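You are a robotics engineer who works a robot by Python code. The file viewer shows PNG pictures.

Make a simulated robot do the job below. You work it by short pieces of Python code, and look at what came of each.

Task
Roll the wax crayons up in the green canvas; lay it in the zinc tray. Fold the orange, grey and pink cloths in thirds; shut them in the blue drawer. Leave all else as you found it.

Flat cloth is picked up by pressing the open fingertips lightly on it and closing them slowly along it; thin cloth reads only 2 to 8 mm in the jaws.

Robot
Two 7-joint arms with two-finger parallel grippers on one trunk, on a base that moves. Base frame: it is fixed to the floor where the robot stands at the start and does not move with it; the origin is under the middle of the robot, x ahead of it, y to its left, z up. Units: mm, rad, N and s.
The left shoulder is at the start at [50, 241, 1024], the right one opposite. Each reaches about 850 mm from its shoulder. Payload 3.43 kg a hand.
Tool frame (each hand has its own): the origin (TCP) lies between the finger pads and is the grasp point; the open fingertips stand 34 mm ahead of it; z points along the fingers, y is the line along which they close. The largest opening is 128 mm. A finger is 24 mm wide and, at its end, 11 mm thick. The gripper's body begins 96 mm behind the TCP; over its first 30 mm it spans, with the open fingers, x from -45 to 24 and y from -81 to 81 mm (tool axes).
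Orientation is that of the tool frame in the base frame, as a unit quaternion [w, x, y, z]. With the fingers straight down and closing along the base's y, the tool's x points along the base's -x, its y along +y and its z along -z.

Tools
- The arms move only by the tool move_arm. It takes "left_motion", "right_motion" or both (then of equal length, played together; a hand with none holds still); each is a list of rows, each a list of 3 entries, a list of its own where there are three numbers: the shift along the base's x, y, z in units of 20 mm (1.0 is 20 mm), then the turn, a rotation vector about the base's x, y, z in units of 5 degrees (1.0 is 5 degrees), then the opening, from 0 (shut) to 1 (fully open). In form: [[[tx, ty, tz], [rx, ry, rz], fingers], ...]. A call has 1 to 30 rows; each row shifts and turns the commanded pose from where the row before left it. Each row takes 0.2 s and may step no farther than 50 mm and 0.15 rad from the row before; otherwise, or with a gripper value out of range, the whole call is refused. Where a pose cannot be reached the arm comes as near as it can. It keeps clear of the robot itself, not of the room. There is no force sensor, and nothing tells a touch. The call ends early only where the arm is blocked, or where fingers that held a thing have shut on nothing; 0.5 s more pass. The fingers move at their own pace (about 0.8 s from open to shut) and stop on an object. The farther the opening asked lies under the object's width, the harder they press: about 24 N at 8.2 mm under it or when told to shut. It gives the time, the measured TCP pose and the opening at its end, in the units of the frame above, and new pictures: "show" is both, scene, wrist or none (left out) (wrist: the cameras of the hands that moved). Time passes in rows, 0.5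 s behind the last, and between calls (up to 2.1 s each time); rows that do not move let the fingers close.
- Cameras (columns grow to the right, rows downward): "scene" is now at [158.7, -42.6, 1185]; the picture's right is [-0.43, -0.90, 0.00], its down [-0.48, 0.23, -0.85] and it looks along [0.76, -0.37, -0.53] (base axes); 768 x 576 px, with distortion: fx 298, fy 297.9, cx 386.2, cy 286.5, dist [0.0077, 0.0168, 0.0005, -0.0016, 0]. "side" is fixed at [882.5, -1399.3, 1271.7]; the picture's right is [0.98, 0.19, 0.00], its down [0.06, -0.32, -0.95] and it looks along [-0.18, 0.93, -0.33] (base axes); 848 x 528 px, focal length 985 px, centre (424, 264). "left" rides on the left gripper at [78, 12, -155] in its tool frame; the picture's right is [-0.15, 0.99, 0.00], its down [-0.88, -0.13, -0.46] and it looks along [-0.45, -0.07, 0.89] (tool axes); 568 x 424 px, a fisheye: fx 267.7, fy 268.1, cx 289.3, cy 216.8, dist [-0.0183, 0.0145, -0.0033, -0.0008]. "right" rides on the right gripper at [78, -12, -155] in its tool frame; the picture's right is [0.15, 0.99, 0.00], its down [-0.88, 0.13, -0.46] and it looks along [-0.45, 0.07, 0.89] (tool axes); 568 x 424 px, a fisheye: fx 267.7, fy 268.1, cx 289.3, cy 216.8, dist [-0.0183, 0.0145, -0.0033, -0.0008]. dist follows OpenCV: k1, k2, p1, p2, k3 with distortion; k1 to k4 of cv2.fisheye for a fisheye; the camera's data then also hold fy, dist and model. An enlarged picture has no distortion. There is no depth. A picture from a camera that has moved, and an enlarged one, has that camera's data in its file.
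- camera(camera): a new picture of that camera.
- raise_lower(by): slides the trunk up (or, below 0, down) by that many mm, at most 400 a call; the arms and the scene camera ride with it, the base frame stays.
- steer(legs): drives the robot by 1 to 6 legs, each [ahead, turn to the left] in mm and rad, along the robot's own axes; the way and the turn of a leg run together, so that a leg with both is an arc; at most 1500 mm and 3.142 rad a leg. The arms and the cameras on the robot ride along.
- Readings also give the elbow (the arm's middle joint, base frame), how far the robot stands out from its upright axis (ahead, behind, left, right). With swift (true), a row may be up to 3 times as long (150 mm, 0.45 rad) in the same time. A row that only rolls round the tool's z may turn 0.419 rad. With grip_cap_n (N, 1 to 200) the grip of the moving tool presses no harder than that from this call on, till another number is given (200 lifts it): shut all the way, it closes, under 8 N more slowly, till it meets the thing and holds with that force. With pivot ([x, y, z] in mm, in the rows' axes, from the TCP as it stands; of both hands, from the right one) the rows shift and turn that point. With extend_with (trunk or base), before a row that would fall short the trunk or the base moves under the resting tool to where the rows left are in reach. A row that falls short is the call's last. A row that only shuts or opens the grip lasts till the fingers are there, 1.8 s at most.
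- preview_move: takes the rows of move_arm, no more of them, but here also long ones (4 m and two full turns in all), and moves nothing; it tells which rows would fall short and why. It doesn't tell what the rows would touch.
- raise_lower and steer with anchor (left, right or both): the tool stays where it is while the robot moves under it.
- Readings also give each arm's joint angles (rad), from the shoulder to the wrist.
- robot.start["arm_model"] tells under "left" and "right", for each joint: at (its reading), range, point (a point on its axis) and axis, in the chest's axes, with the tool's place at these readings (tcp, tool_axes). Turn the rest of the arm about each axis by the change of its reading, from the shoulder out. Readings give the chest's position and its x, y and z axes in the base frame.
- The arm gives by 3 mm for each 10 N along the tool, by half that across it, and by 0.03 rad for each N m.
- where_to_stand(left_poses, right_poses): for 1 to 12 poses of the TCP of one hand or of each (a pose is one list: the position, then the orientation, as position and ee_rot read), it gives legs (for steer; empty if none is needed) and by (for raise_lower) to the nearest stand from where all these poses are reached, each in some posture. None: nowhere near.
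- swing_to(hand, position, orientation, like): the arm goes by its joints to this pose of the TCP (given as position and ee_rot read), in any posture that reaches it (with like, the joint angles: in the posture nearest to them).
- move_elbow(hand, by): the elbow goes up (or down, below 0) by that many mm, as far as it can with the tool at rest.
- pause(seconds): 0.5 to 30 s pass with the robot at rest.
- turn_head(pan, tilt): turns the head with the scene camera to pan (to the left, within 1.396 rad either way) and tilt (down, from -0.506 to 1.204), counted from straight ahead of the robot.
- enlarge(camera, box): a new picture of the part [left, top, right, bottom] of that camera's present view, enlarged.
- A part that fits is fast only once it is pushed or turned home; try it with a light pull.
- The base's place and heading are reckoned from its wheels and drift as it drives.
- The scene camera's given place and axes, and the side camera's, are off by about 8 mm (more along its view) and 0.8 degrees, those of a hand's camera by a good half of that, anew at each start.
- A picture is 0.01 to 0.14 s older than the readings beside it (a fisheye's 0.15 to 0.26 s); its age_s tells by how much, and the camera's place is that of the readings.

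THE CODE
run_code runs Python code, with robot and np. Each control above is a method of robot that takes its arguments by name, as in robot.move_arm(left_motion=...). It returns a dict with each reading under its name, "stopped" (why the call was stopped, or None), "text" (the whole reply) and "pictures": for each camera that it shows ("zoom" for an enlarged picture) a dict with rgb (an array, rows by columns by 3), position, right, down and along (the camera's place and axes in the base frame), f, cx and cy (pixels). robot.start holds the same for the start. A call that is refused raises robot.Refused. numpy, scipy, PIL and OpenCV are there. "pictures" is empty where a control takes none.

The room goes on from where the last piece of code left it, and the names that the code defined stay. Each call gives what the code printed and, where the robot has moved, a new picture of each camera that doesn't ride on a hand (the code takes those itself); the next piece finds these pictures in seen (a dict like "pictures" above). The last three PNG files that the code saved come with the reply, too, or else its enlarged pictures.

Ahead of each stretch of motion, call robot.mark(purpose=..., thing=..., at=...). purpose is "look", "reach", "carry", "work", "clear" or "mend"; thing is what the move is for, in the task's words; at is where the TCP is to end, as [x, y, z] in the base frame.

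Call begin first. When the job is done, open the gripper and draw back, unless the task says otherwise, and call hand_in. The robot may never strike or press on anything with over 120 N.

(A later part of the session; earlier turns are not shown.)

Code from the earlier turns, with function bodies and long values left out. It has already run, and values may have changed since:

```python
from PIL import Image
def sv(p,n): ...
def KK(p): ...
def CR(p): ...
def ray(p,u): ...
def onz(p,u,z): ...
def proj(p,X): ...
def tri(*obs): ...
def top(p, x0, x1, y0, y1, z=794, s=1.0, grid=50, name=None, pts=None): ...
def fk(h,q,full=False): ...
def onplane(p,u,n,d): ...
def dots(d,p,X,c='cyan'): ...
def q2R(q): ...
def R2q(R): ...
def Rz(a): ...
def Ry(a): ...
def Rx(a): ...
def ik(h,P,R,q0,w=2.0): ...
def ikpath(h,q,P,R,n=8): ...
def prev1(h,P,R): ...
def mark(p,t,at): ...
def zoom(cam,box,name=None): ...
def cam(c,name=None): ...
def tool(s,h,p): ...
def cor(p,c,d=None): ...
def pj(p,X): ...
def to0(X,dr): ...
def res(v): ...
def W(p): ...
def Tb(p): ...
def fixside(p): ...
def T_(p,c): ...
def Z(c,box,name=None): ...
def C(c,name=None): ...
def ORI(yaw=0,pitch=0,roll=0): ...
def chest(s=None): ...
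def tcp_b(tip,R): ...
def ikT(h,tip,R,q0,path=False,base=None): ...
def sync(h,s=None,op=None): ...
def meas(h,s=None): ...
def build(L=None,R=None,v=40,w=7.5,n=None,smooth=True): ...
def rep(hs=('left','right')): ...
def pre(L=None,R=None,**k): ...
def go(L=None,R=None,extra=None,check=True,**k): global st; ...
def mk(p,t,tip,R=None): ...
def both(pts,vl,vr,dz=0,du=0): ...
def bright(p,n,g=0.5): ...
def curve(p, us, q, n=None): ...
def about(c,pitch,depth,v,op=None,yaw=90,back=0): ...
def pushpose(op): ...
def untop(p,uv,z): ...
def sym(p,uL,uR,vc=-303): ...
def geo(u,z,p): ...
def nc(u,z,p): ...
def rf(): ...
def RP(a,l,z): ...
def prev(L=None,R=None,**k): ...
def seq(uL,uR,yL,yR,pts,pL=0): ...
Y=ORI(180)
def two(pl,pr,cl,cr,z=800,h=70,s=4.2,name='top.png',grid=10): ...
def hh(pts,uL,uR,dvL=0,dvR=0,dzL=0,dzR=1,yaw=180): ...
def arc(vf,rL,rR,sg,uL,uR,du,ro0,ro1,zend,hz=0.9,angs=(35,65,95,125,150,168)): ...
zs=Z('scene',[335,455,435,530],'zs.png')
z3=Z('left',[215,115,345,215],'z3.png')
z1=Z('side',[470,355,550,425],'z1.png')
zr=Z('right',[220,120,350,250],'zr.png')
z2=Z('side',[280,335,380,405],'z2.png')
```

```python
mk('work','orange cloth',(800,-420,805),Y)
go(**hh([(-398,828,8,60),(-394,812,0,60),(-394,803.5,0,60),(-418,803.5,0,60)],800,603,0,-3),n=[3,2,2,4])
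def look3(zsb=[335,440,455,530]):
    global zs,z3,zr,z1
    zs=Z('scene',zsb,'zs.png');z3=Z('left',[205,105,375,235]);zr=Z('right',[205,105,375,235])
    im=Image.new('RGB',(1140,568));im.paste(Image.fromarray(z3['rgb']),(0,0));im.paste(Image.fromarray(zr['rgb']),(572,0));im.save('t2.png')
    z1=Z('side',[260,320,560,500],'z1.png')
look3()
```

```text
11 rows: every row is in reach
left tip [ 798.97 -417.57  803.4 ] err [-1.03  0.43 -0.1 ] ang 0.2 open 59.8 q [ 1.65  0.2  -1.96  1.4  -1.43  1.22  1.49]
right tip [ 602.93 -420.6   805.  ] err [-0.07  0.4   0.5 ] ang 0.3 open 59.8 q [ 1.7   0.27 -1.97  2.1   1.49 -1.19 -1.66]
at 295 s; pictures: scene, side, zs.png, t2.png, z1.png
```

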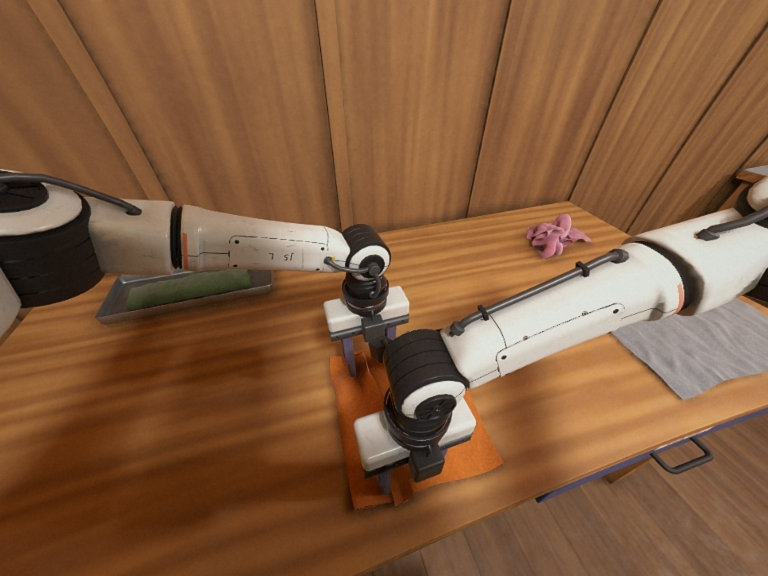

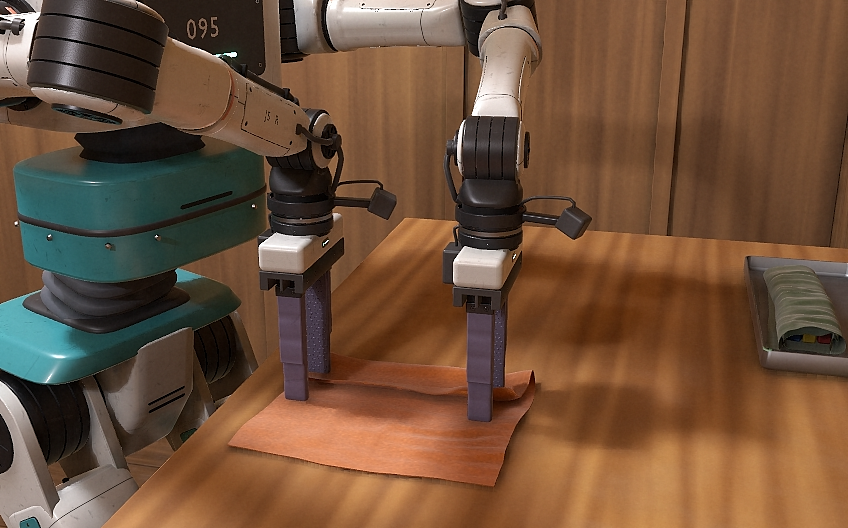

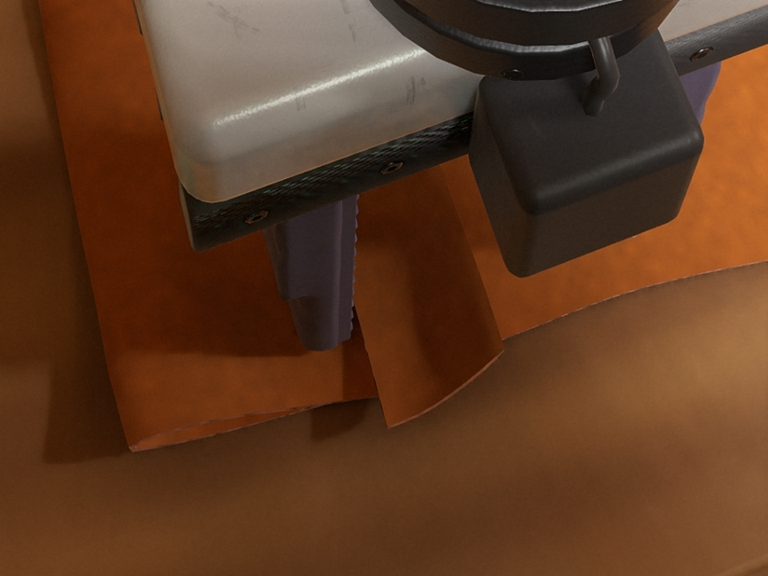

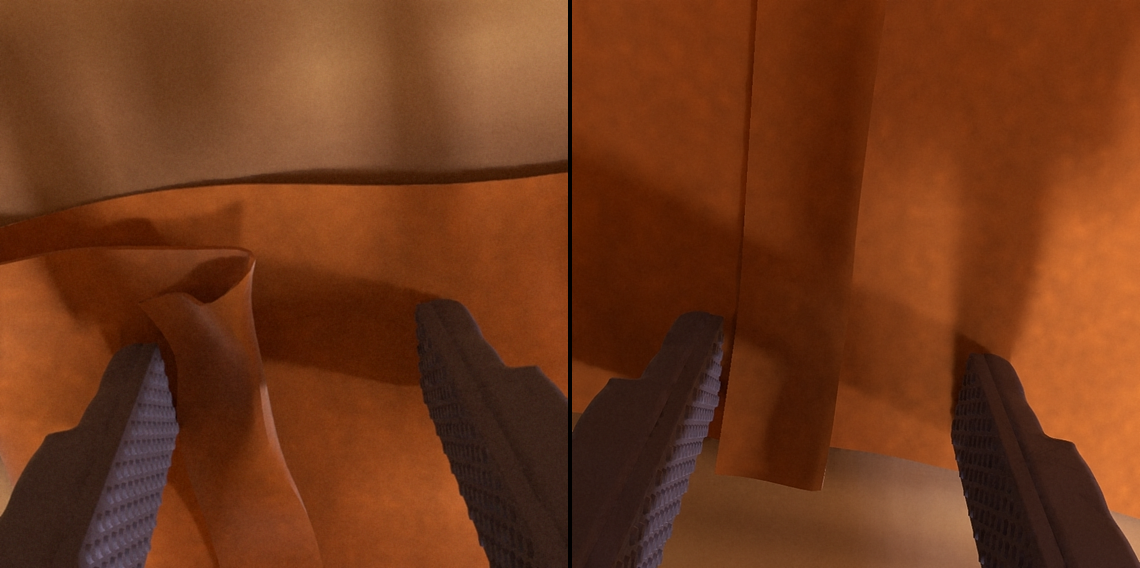

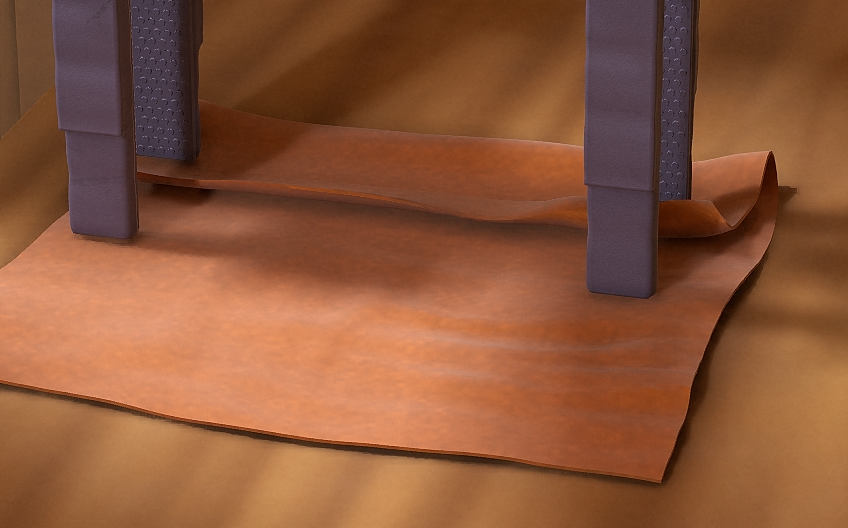

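```python
mk('work','orange cloth',(800,-446,819),Y)
go(**hh([(-425,809,0,60),(-434,816,0,60),(-446,819,0,60)],800,603,0,-3),n=[2,2,2])
look3()
```

```text
6 rows: every row is in reach
left tip [ 799.05 -445.93  819.6 ] err [-0.95  0.07  0.6 ] ang 0.2 open 59.8 q [ 1.66  0.12 -1.92  1.3  -1.4   1.26  1.46]
right tip [ 602.91 -448.86  820.6 ] err [-0.09  0.14  0.6 ] ang 0.3 open 59.8 q [ 1.73  0.38 -1.96  2.14  1.52 -1.21 -1.72]
at 297 s; pictures: scene, side, zs.png, t2.png, z1.png
```

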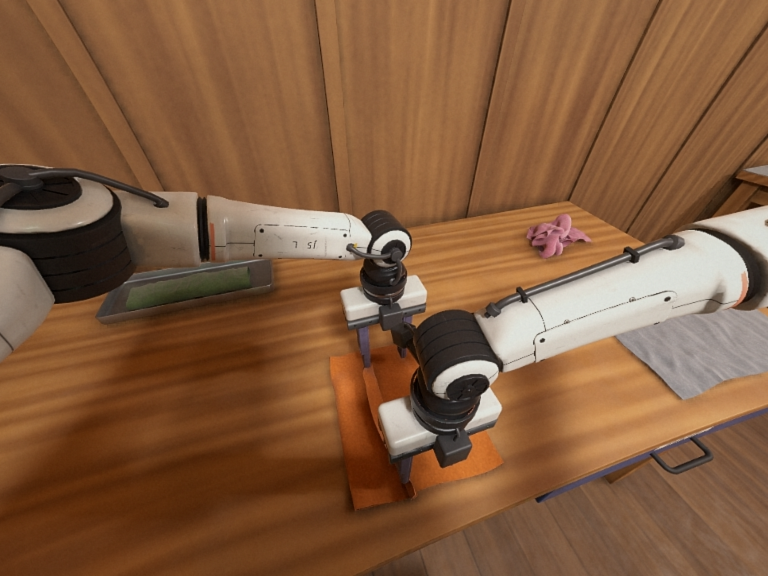

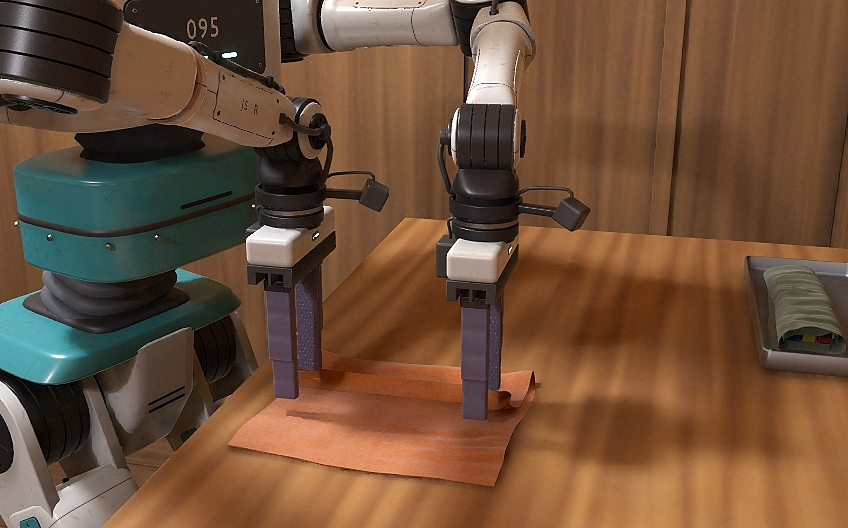

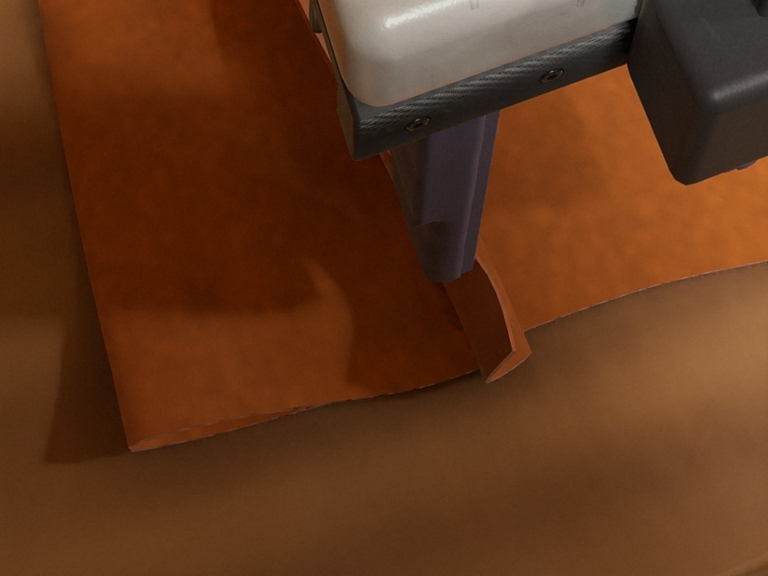

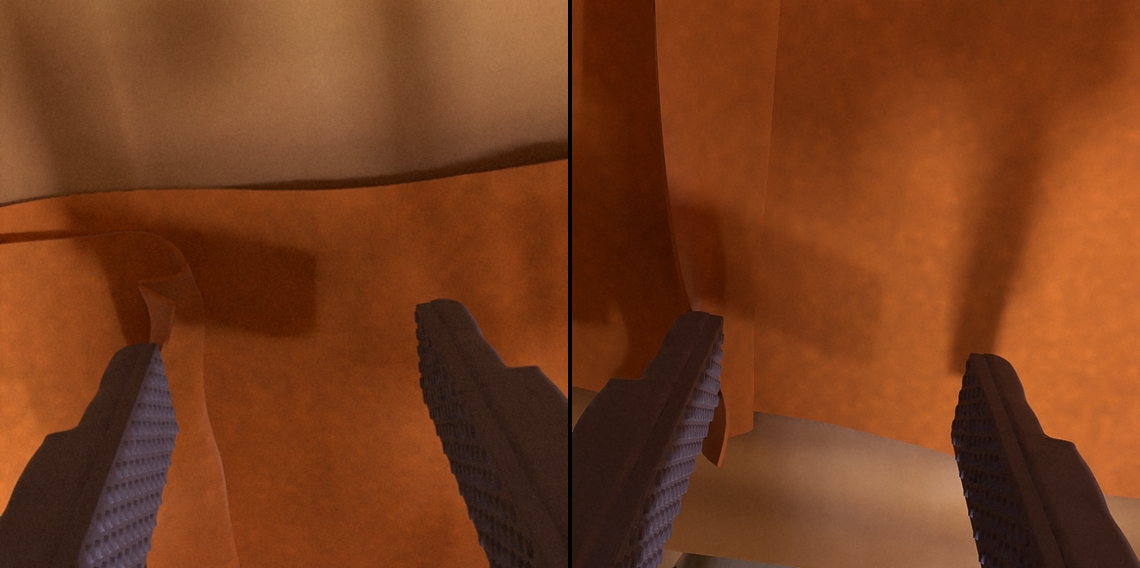

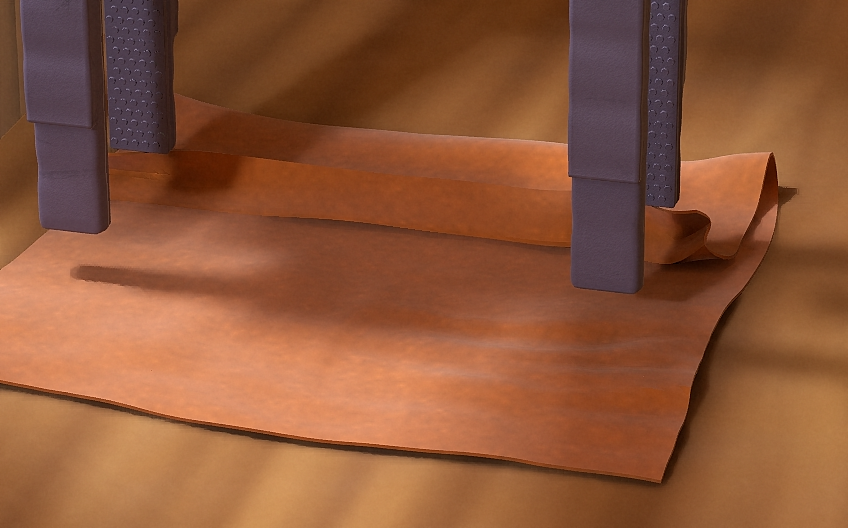

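```python
zs=Z('scene',[375,460,435,505],'zs.png');zr=Z('right',[195,120,295,220],'zr.png');z1=Z('side',[285,355,365,405],'z1.png')
p,R_=meas('right')
for d in ([12,30,0],[-12,30,0],[12,41,0],[-12,41,0]): print(d,pj(zs,p+d),pj(zr,p+d),pj(z1,p+d))
```

```text
[12, 30, 0] [372.22  34.08] [325.4  342.53] [372.16 161.14]
[-12, 30, 0] [448.32 262.15] [311.89 495.18] [153.03 136.68]
[12, 41, 0] [281.94  66.56] [247.24 330.99] [408.86 117.83]
[-12, 41, 0] [354.85 297.33] [237.8  484.78] [191.58  93.83]
at 297 s; pictures: zs.png, zr.png, z1.png
```

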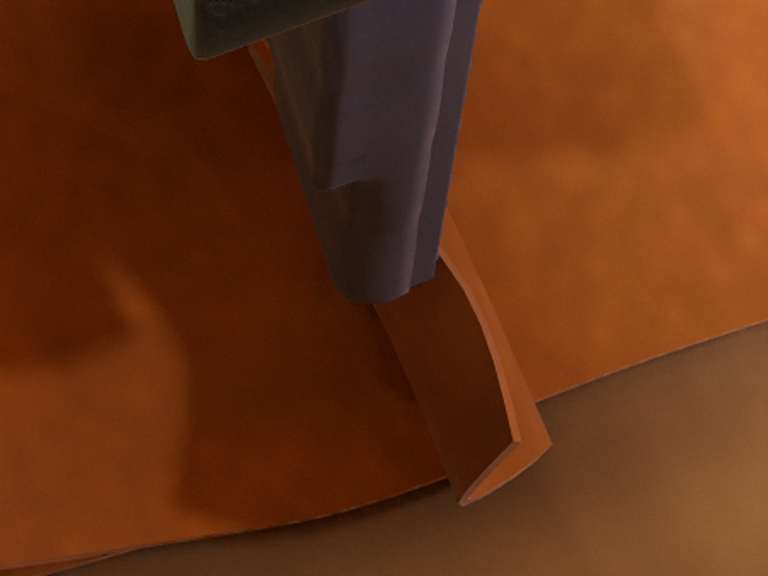

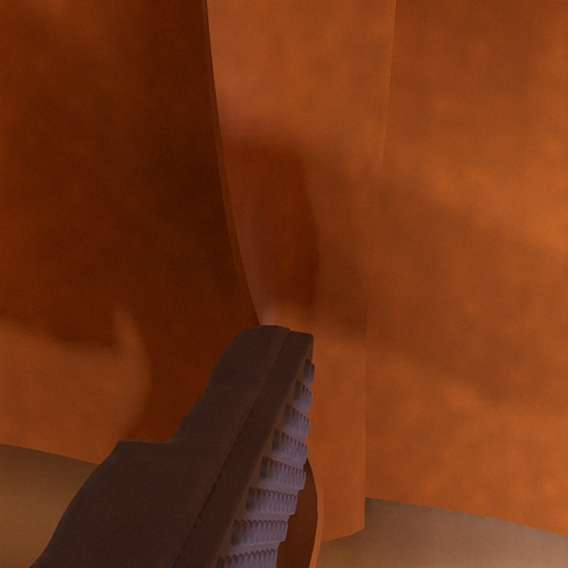

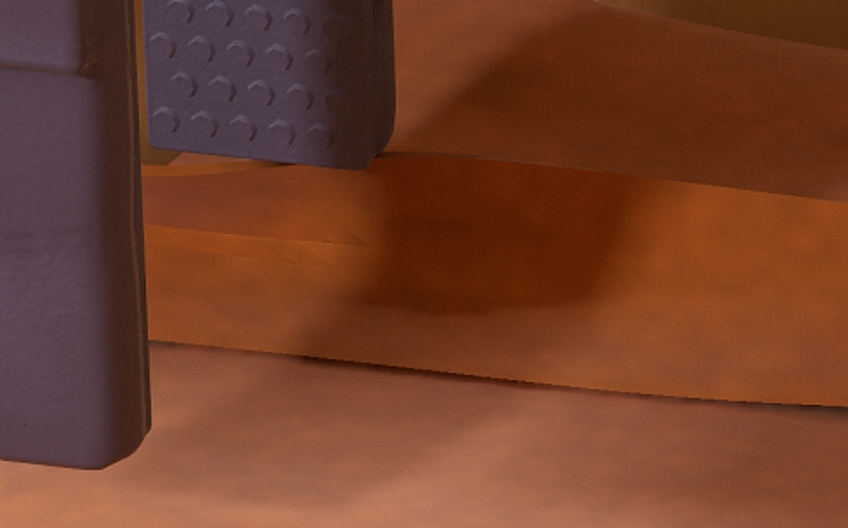

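```python
mk('work','orange cloth',(800,-480,806),Y)
go(**hh([(-458,817,0,60),(-471,812,0,60),(-480,806,0,60)],800,603,0,-3),n=[2,2,2])
look3([335,430,475,535])
```

```text
6 rows: every row is in reach
left tip [ 799.48 -479.57  805.9 ] err [-0.52  0.43 -0.1 ] ang 0.2 open 59.8 q [ 1.61 -0.   -1.92  1.13 -1.39  1.27  1.42]
right tip [ 603.32 -482.24  807.4 ] err [0.32 0.76 0.4 ] ang 0.4 open 59.8 q [ 1.72  0.48 -2.01  2.16  1.48 -1.19 -1.8 ]
at 298 s; pictures: scene, side, zs.png, t2.png, z1.png
```

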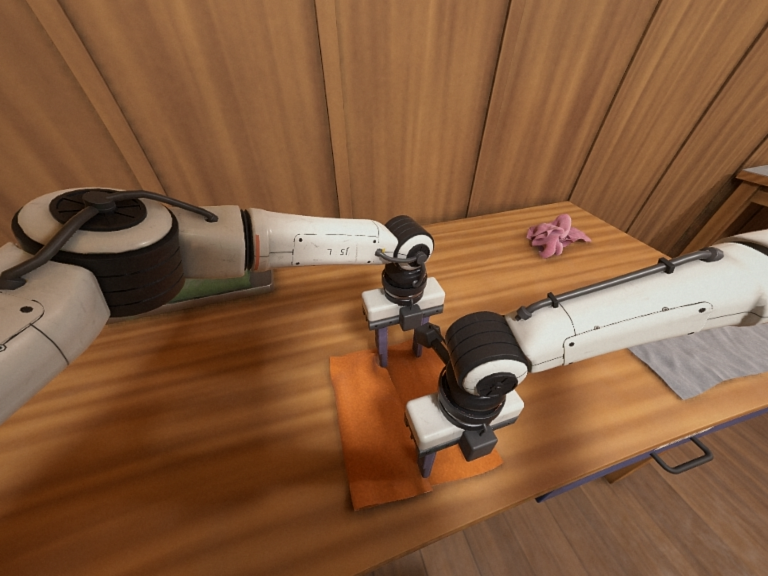

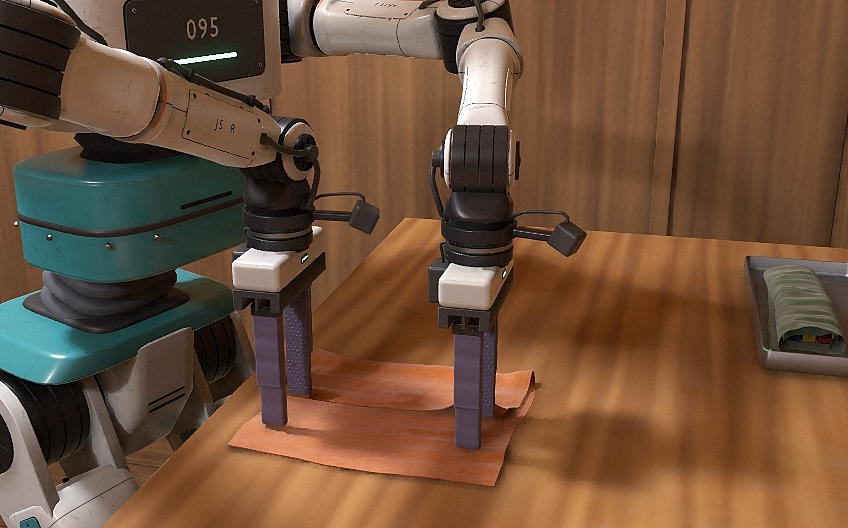

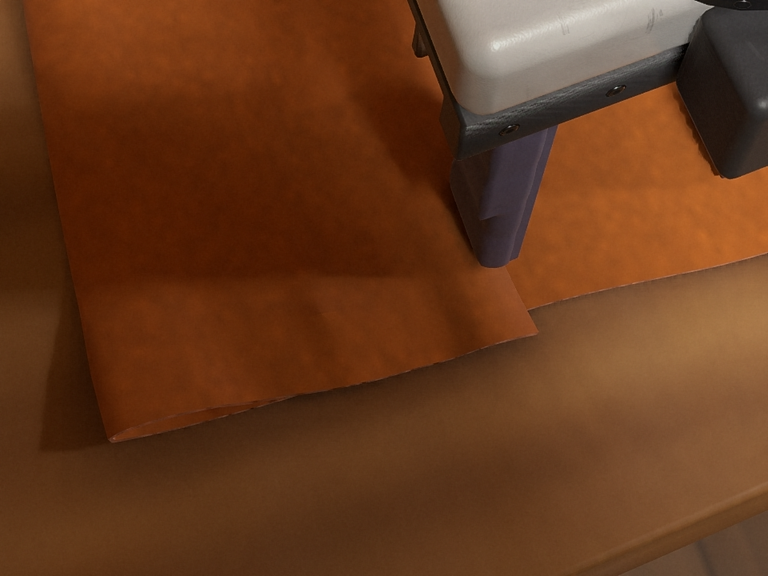

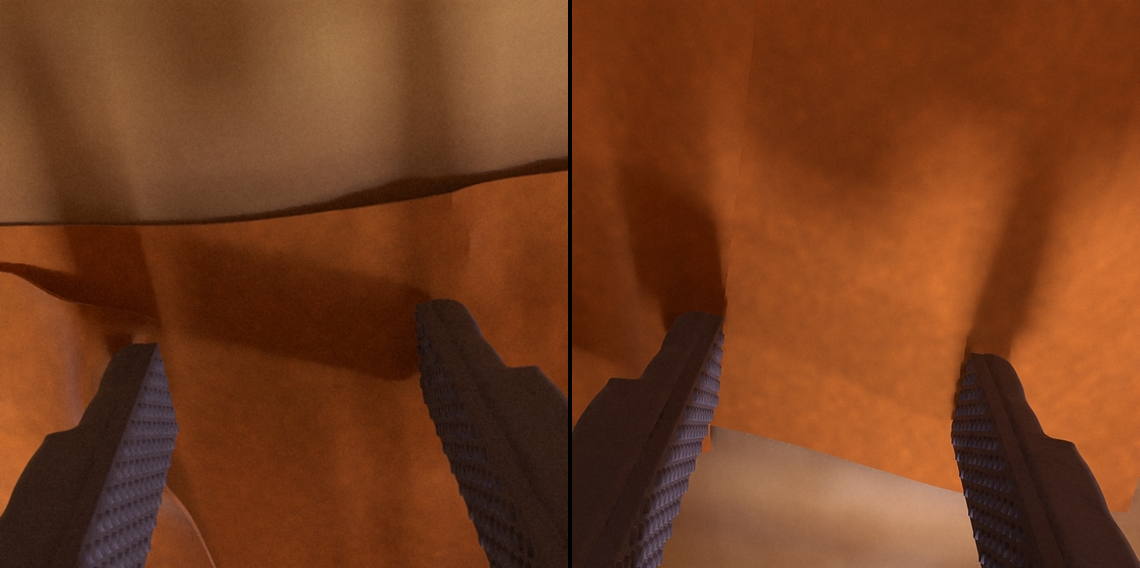

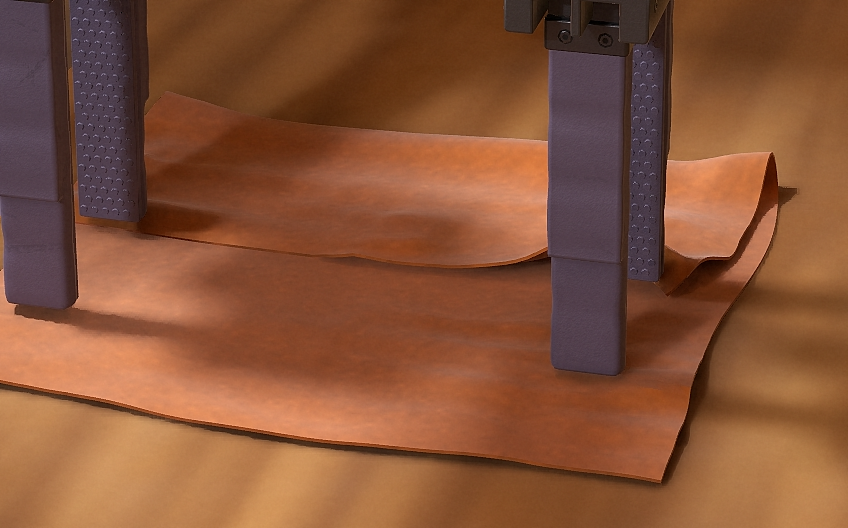

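```python
z1=Z('side',[200,330,560,520])
top(z1,540,860,-600,-320,z=800.5,s=3,grid=20,name='top.png')
print(prev(**hh([(-520,815,0,42),(-543,799,0,42)],805,601,0,0)))
```

```text
every row is in reach
at 298 s; pictures: scene, side, top.png
```

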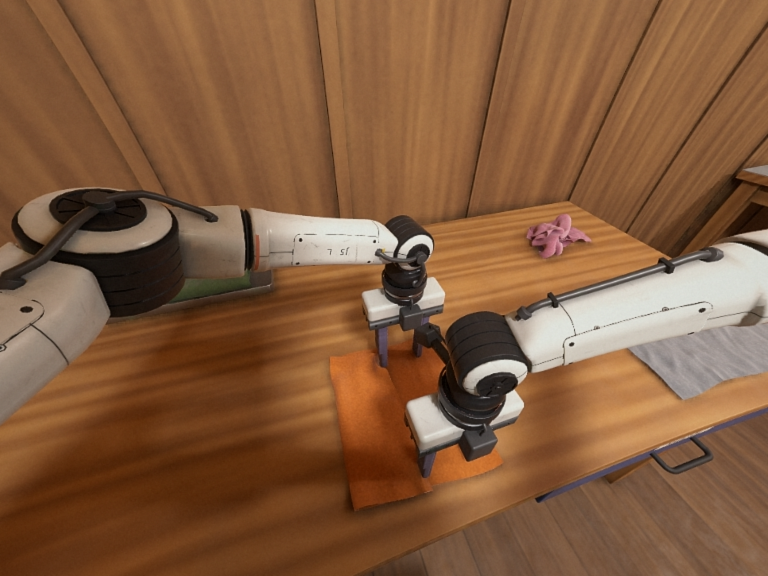

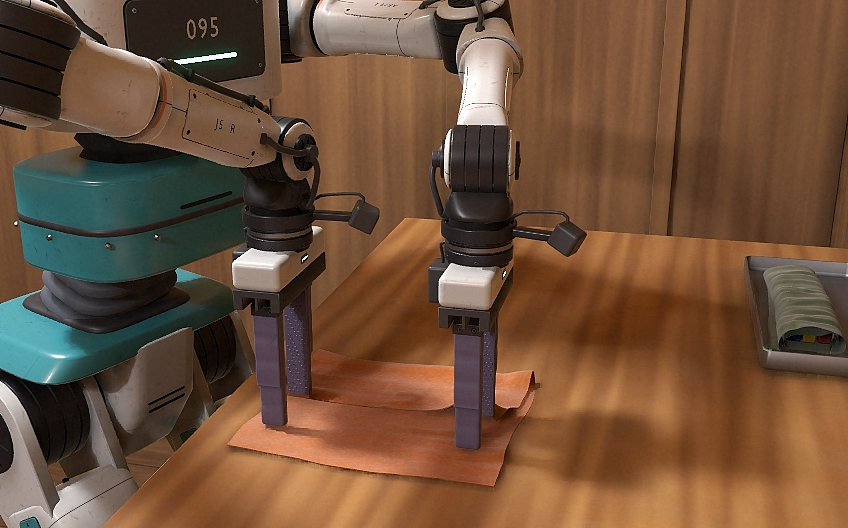

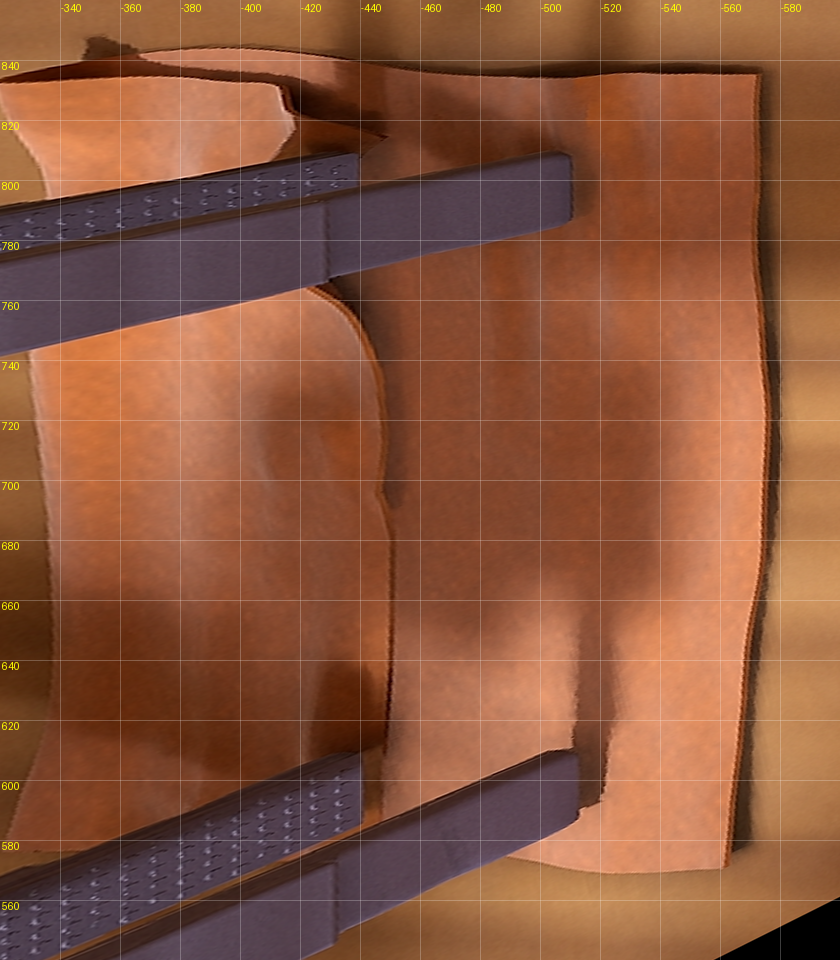

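```python
mk('reach','orange cloth',(804,-547,808),Y)
go(**hh([(-490,816,0,55),(-530,818,0,42),(-547,808,0,42)],804,601,0,5),n=[2,2,2])
pl=C('left');pr=C('right');two(pl,pr,(804,-545),(600,-545),z=801,h=65,s=4.4,grid=10,name='t2.png')
```

```text
6 rows: every row is in reach
left tip [ 803.75 -546.47  808.7 ] err [-0.25  0.53  0.7 ] ang 0.2 open 41.8 q [ 1.54 -0.28 -1.88  0.66 -1.35  1.36  1.25]
right tip [ 601.17 -541.91  809.  ] err [0.17 0.09 0.  ] ang 0.3 open 41.8 q [ 1.77  0.68 -2.07  2.19  1.49 -1.18 -1.98]
at 300 s; pictures: scene, side, t2.png
```

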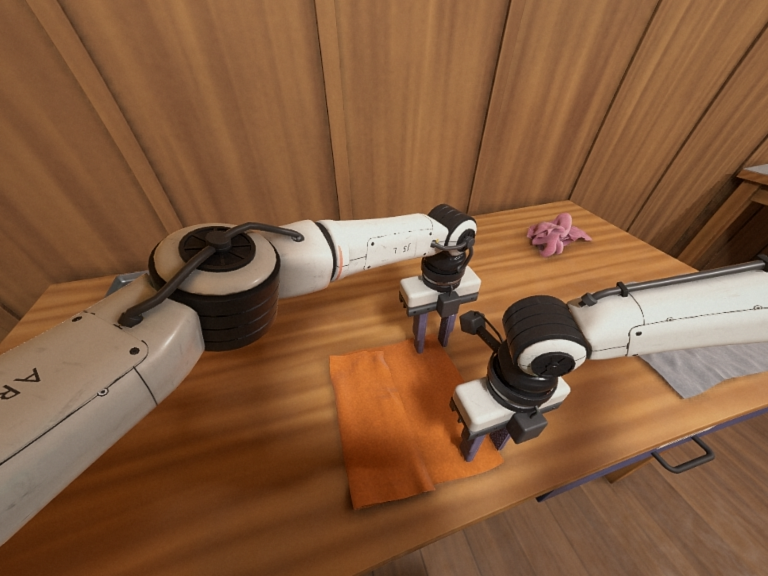

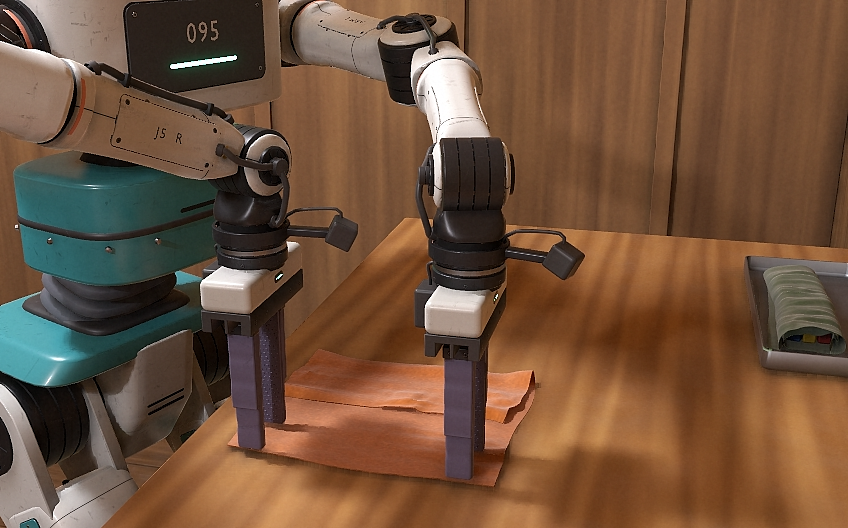

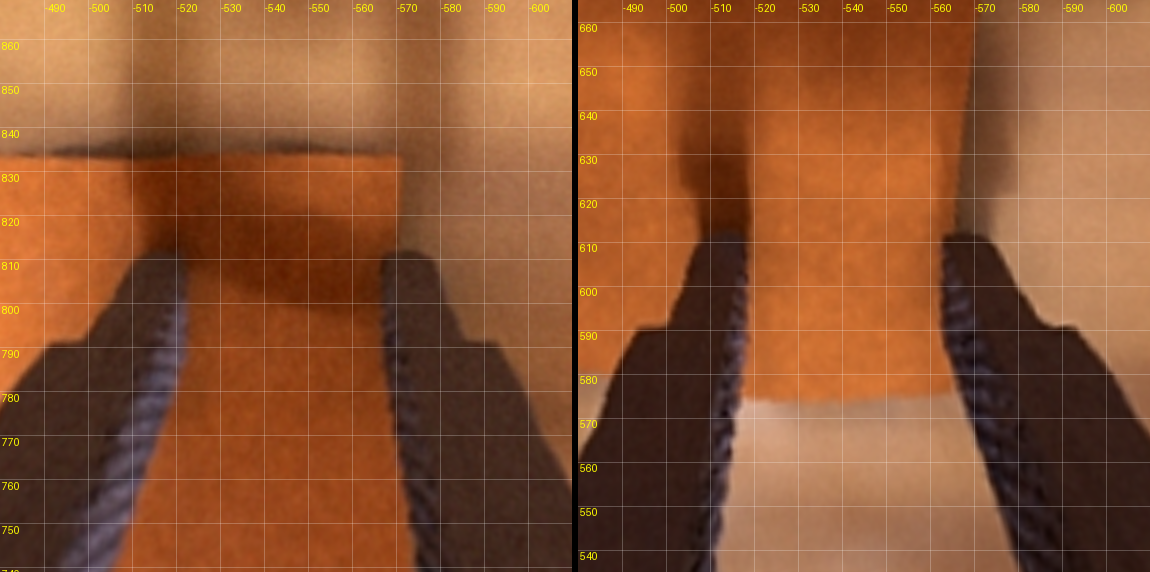

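```python
mk('work','orange cloth',(804,-546,799),Y)
go(**hh([(-546,802,0,42),(-546,798.8,0,42),(-546,798.8,0,42),(-546,798.8,0,0),(-546,798.8,0,0)],804,601,0,5),n=[1,1,1,8,1])
z1=Z('side',[200,330,560,520],'z1.png');pl=C('left');pr=C('right');two(pl,pr,(804,-520),(600,-520),z=801,h=70,s=4,grid=20,name='t2.png')
ps=C('scene');top(ps,520,880,-600,-300,z=803,s=2,grid=20,name='top.png')
```

```text
12 rows: every row is in reach
left tip [ 803.78 -545.9   801.1 ] err [-0.22  0.1   2.3 ] ang 0.2 open 5.3 q [ 1.52 -0.29 -1.89  0.65 -1.35  1.35  1.24]
right tip [ 600.83 -539.83  802.1 ] err [-0.17  1.17  2.3 ] ang 0.3 open 5.4 q [ 1.75  0.67 -2.07  2.18  1.47 -1.17 -1.97]
at 309 s; pictures: scene, side, z1.png, t2.png, top.png
```

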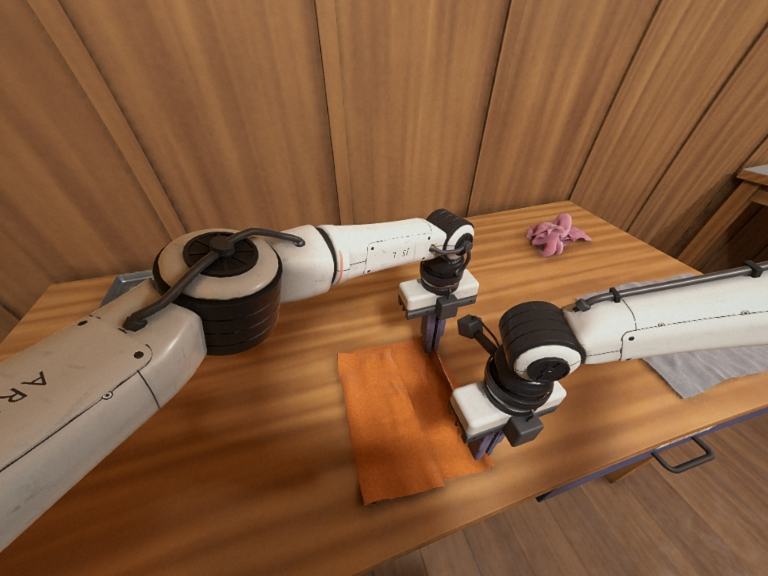

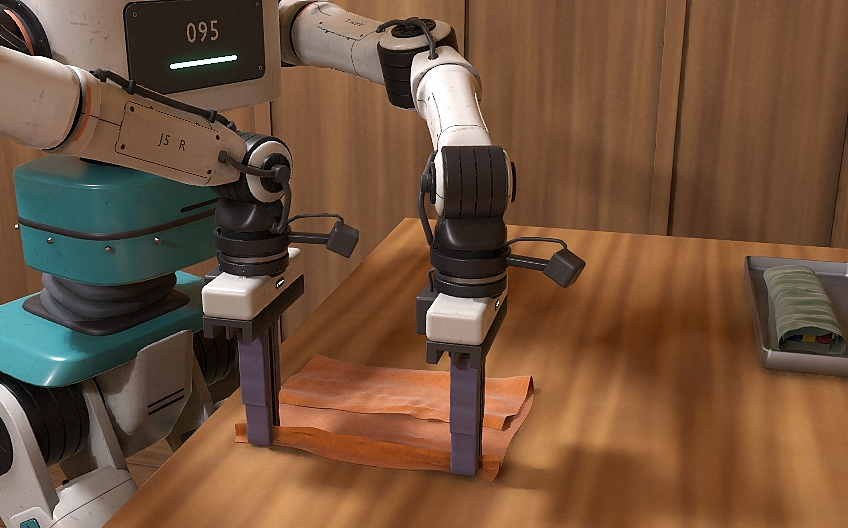

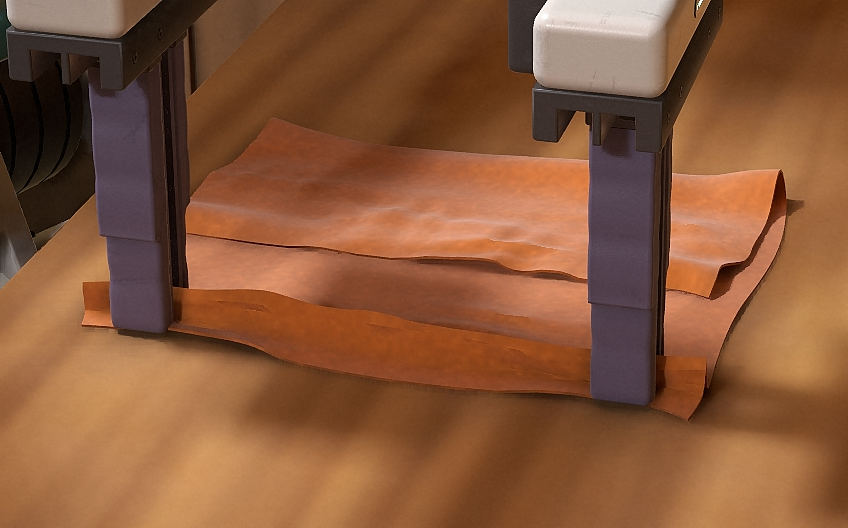

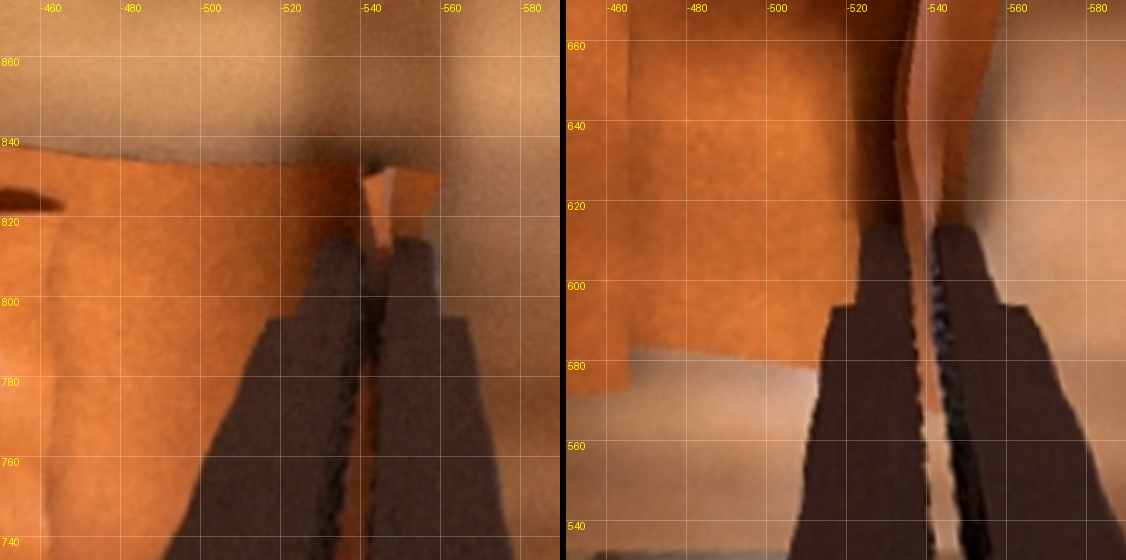

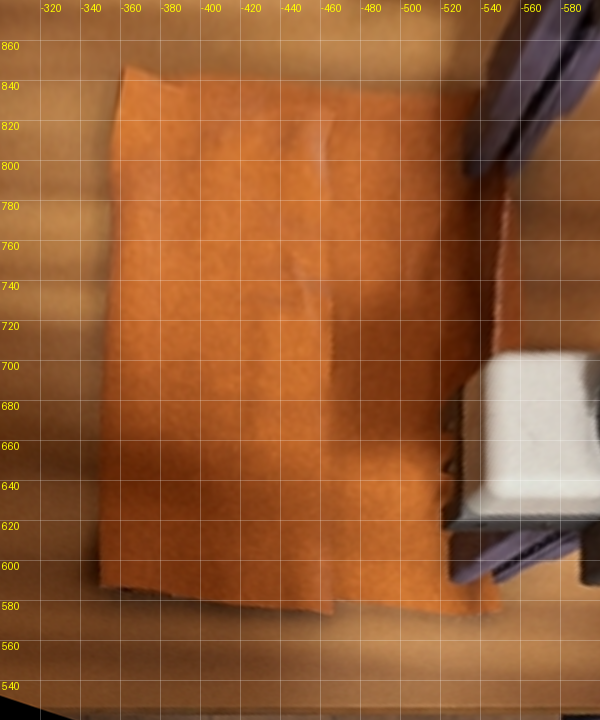

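```python
mk('work','orange cloth',(811,-418,810),Y)
a=arc(-479,66,63,-1,804,601,7,0,-8,810)
for k in 'LR': print(np.round([w[0] for w in a[k]]).tolist())
go(**a,n=[2]*7)
z1=Z('side',[260,320,560,500],'z1.png')
ps=C('scene');top(ps,520,880,-560,-300,z=806,s=2,grid=20,name='top.png')
pl=C('left');pr=C('right');two(pl,pr,(810,-420),(608,-420),z=805,h=80,s=3.6,grid=20,name='t2.png')
```

```text
[[805.0, -532.0, 838.0], [807.0, -506.0, 858.0], [808.0, -473.0, 863.0], [809.0, -443.0, 854.0], [810.0, -425.0, 836.0], [811.0, -418.0, 820.0], [811.0, -417.0, 810.0]]
[[602.0, -530.0, 837.0], [604.0, -505.0, 856.0], [605.0, -474.0, 862.0], [606.0, -444.0, 853.0], [607.0, -427.0, 836.0], [608.0, -421.0, 821.0], [608.0, -420.0, 811.0]]
14 rows: every row is in reach
left tip [ 810.65 -416.76  810.82] err [-0.35  0.24  0.82] ang 0.2 open 2.4 q [ 1.66  0.33 -1.93  1.49 -1.44  1.11  1.45]
right tip [ 608.01 -420.01  812.42] err [ 0.01 -0.01  1.42] ang 0.3 open 2.0 q [ 1.76  0.13 -1.98  2.03  1.57 -1.28 -1.59]
at 312 s; pictures: scene, side, z1.png, top.png, t2.png
```

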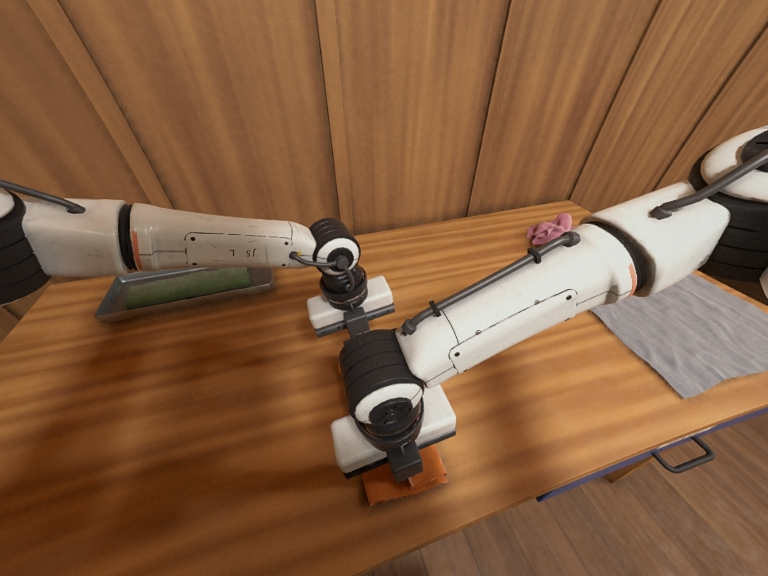

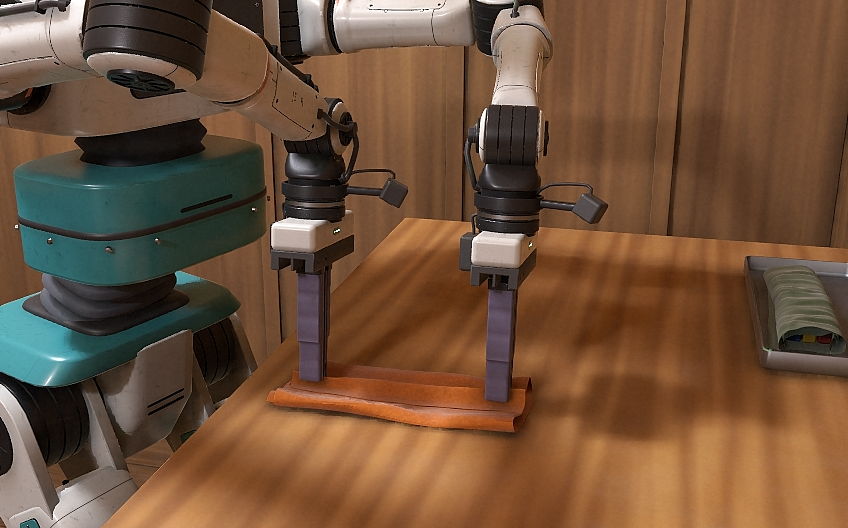

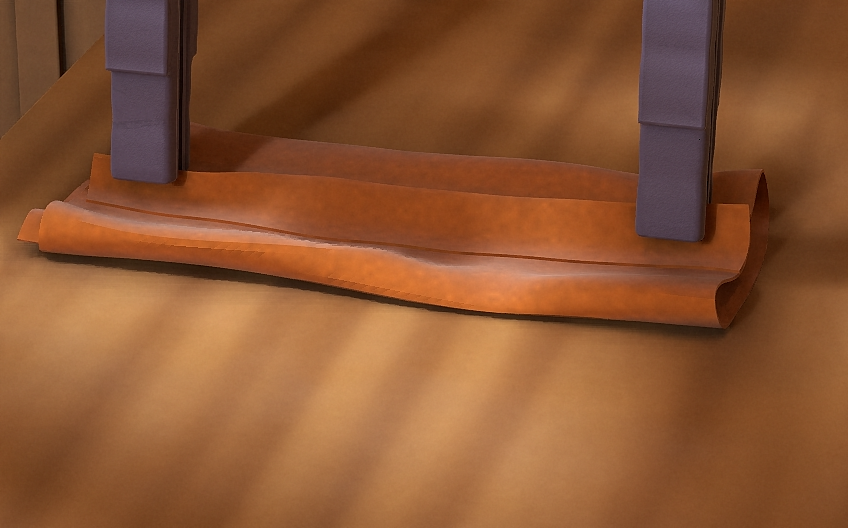

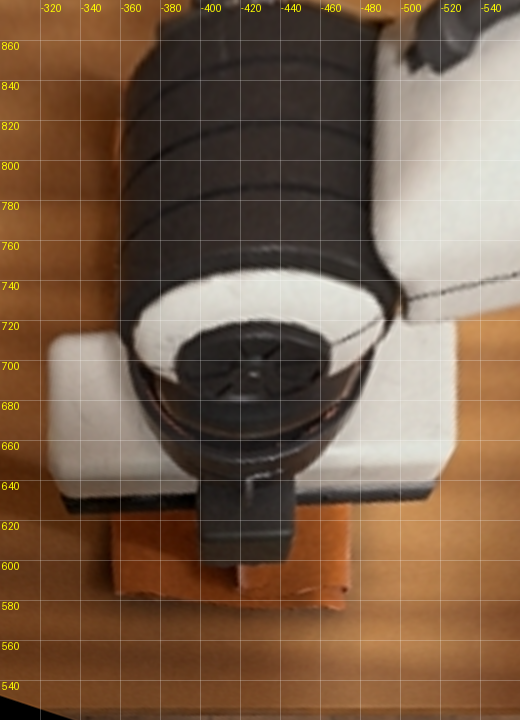

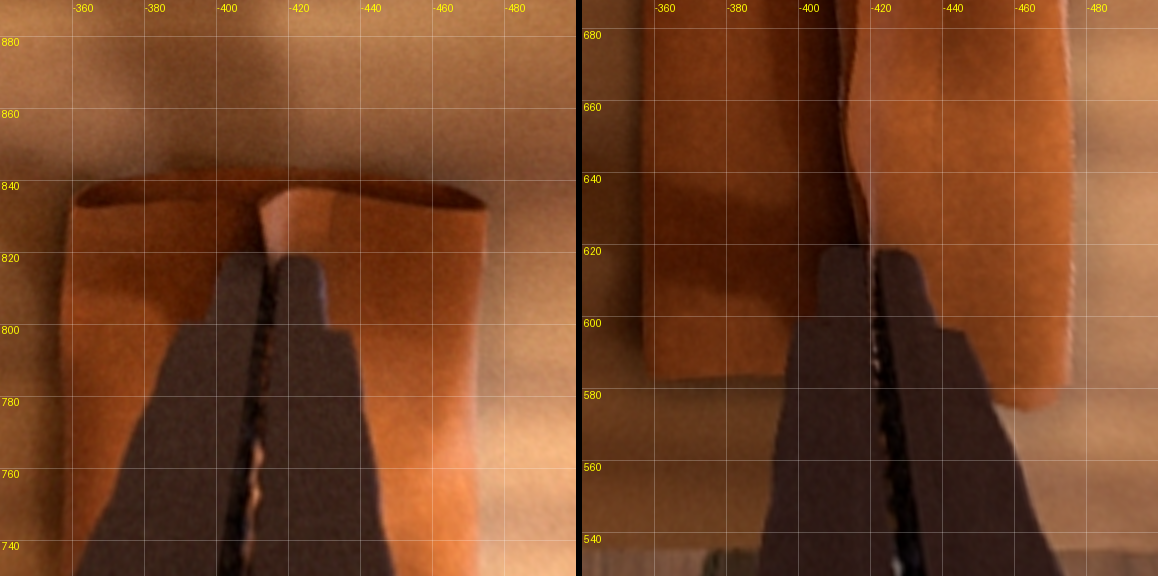

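```python
mk('work','orange cloth',(811,-415,814),Y)
go(**hh([(-415,814,-3,30),(-414,814,0,58)],811,608,0,-3),n=[2,2])
def look4(v,zz=806):
    global z1,pl,pr,zs
    pl=C('left');pr=C('right');two(pl,pr,(meas('left')[0][0],v),(meas('right')[0][0],v),z=zz,h=70,s=4,grid=20,name='t2.png')
look4(-415);z1=Z('side',[260,320,560,500],'z1.png');zs=Z('scene',[350,440,470,530],'zs.png')
```

```text
4 rows: every row is in reach
left tip [ 810.81 -413.77  814.8 ] err [-0.19  0.23  0.8 ] ang 0.0 open 57.6 q [ 1.67  0.21 -1.94  1.38 -1.4   1.25  1.44]
right tip [ 608.35 -416.6   815.5 ] err [0.35 0.4  0.5 ] ang 0.0 open 57.6 q [ 1.74  0.26 -1.96  2.08  1.55 -1.19 -1.67]
at 313 s; pictures: scene, side, t2.png, z1.png, zs.png
```

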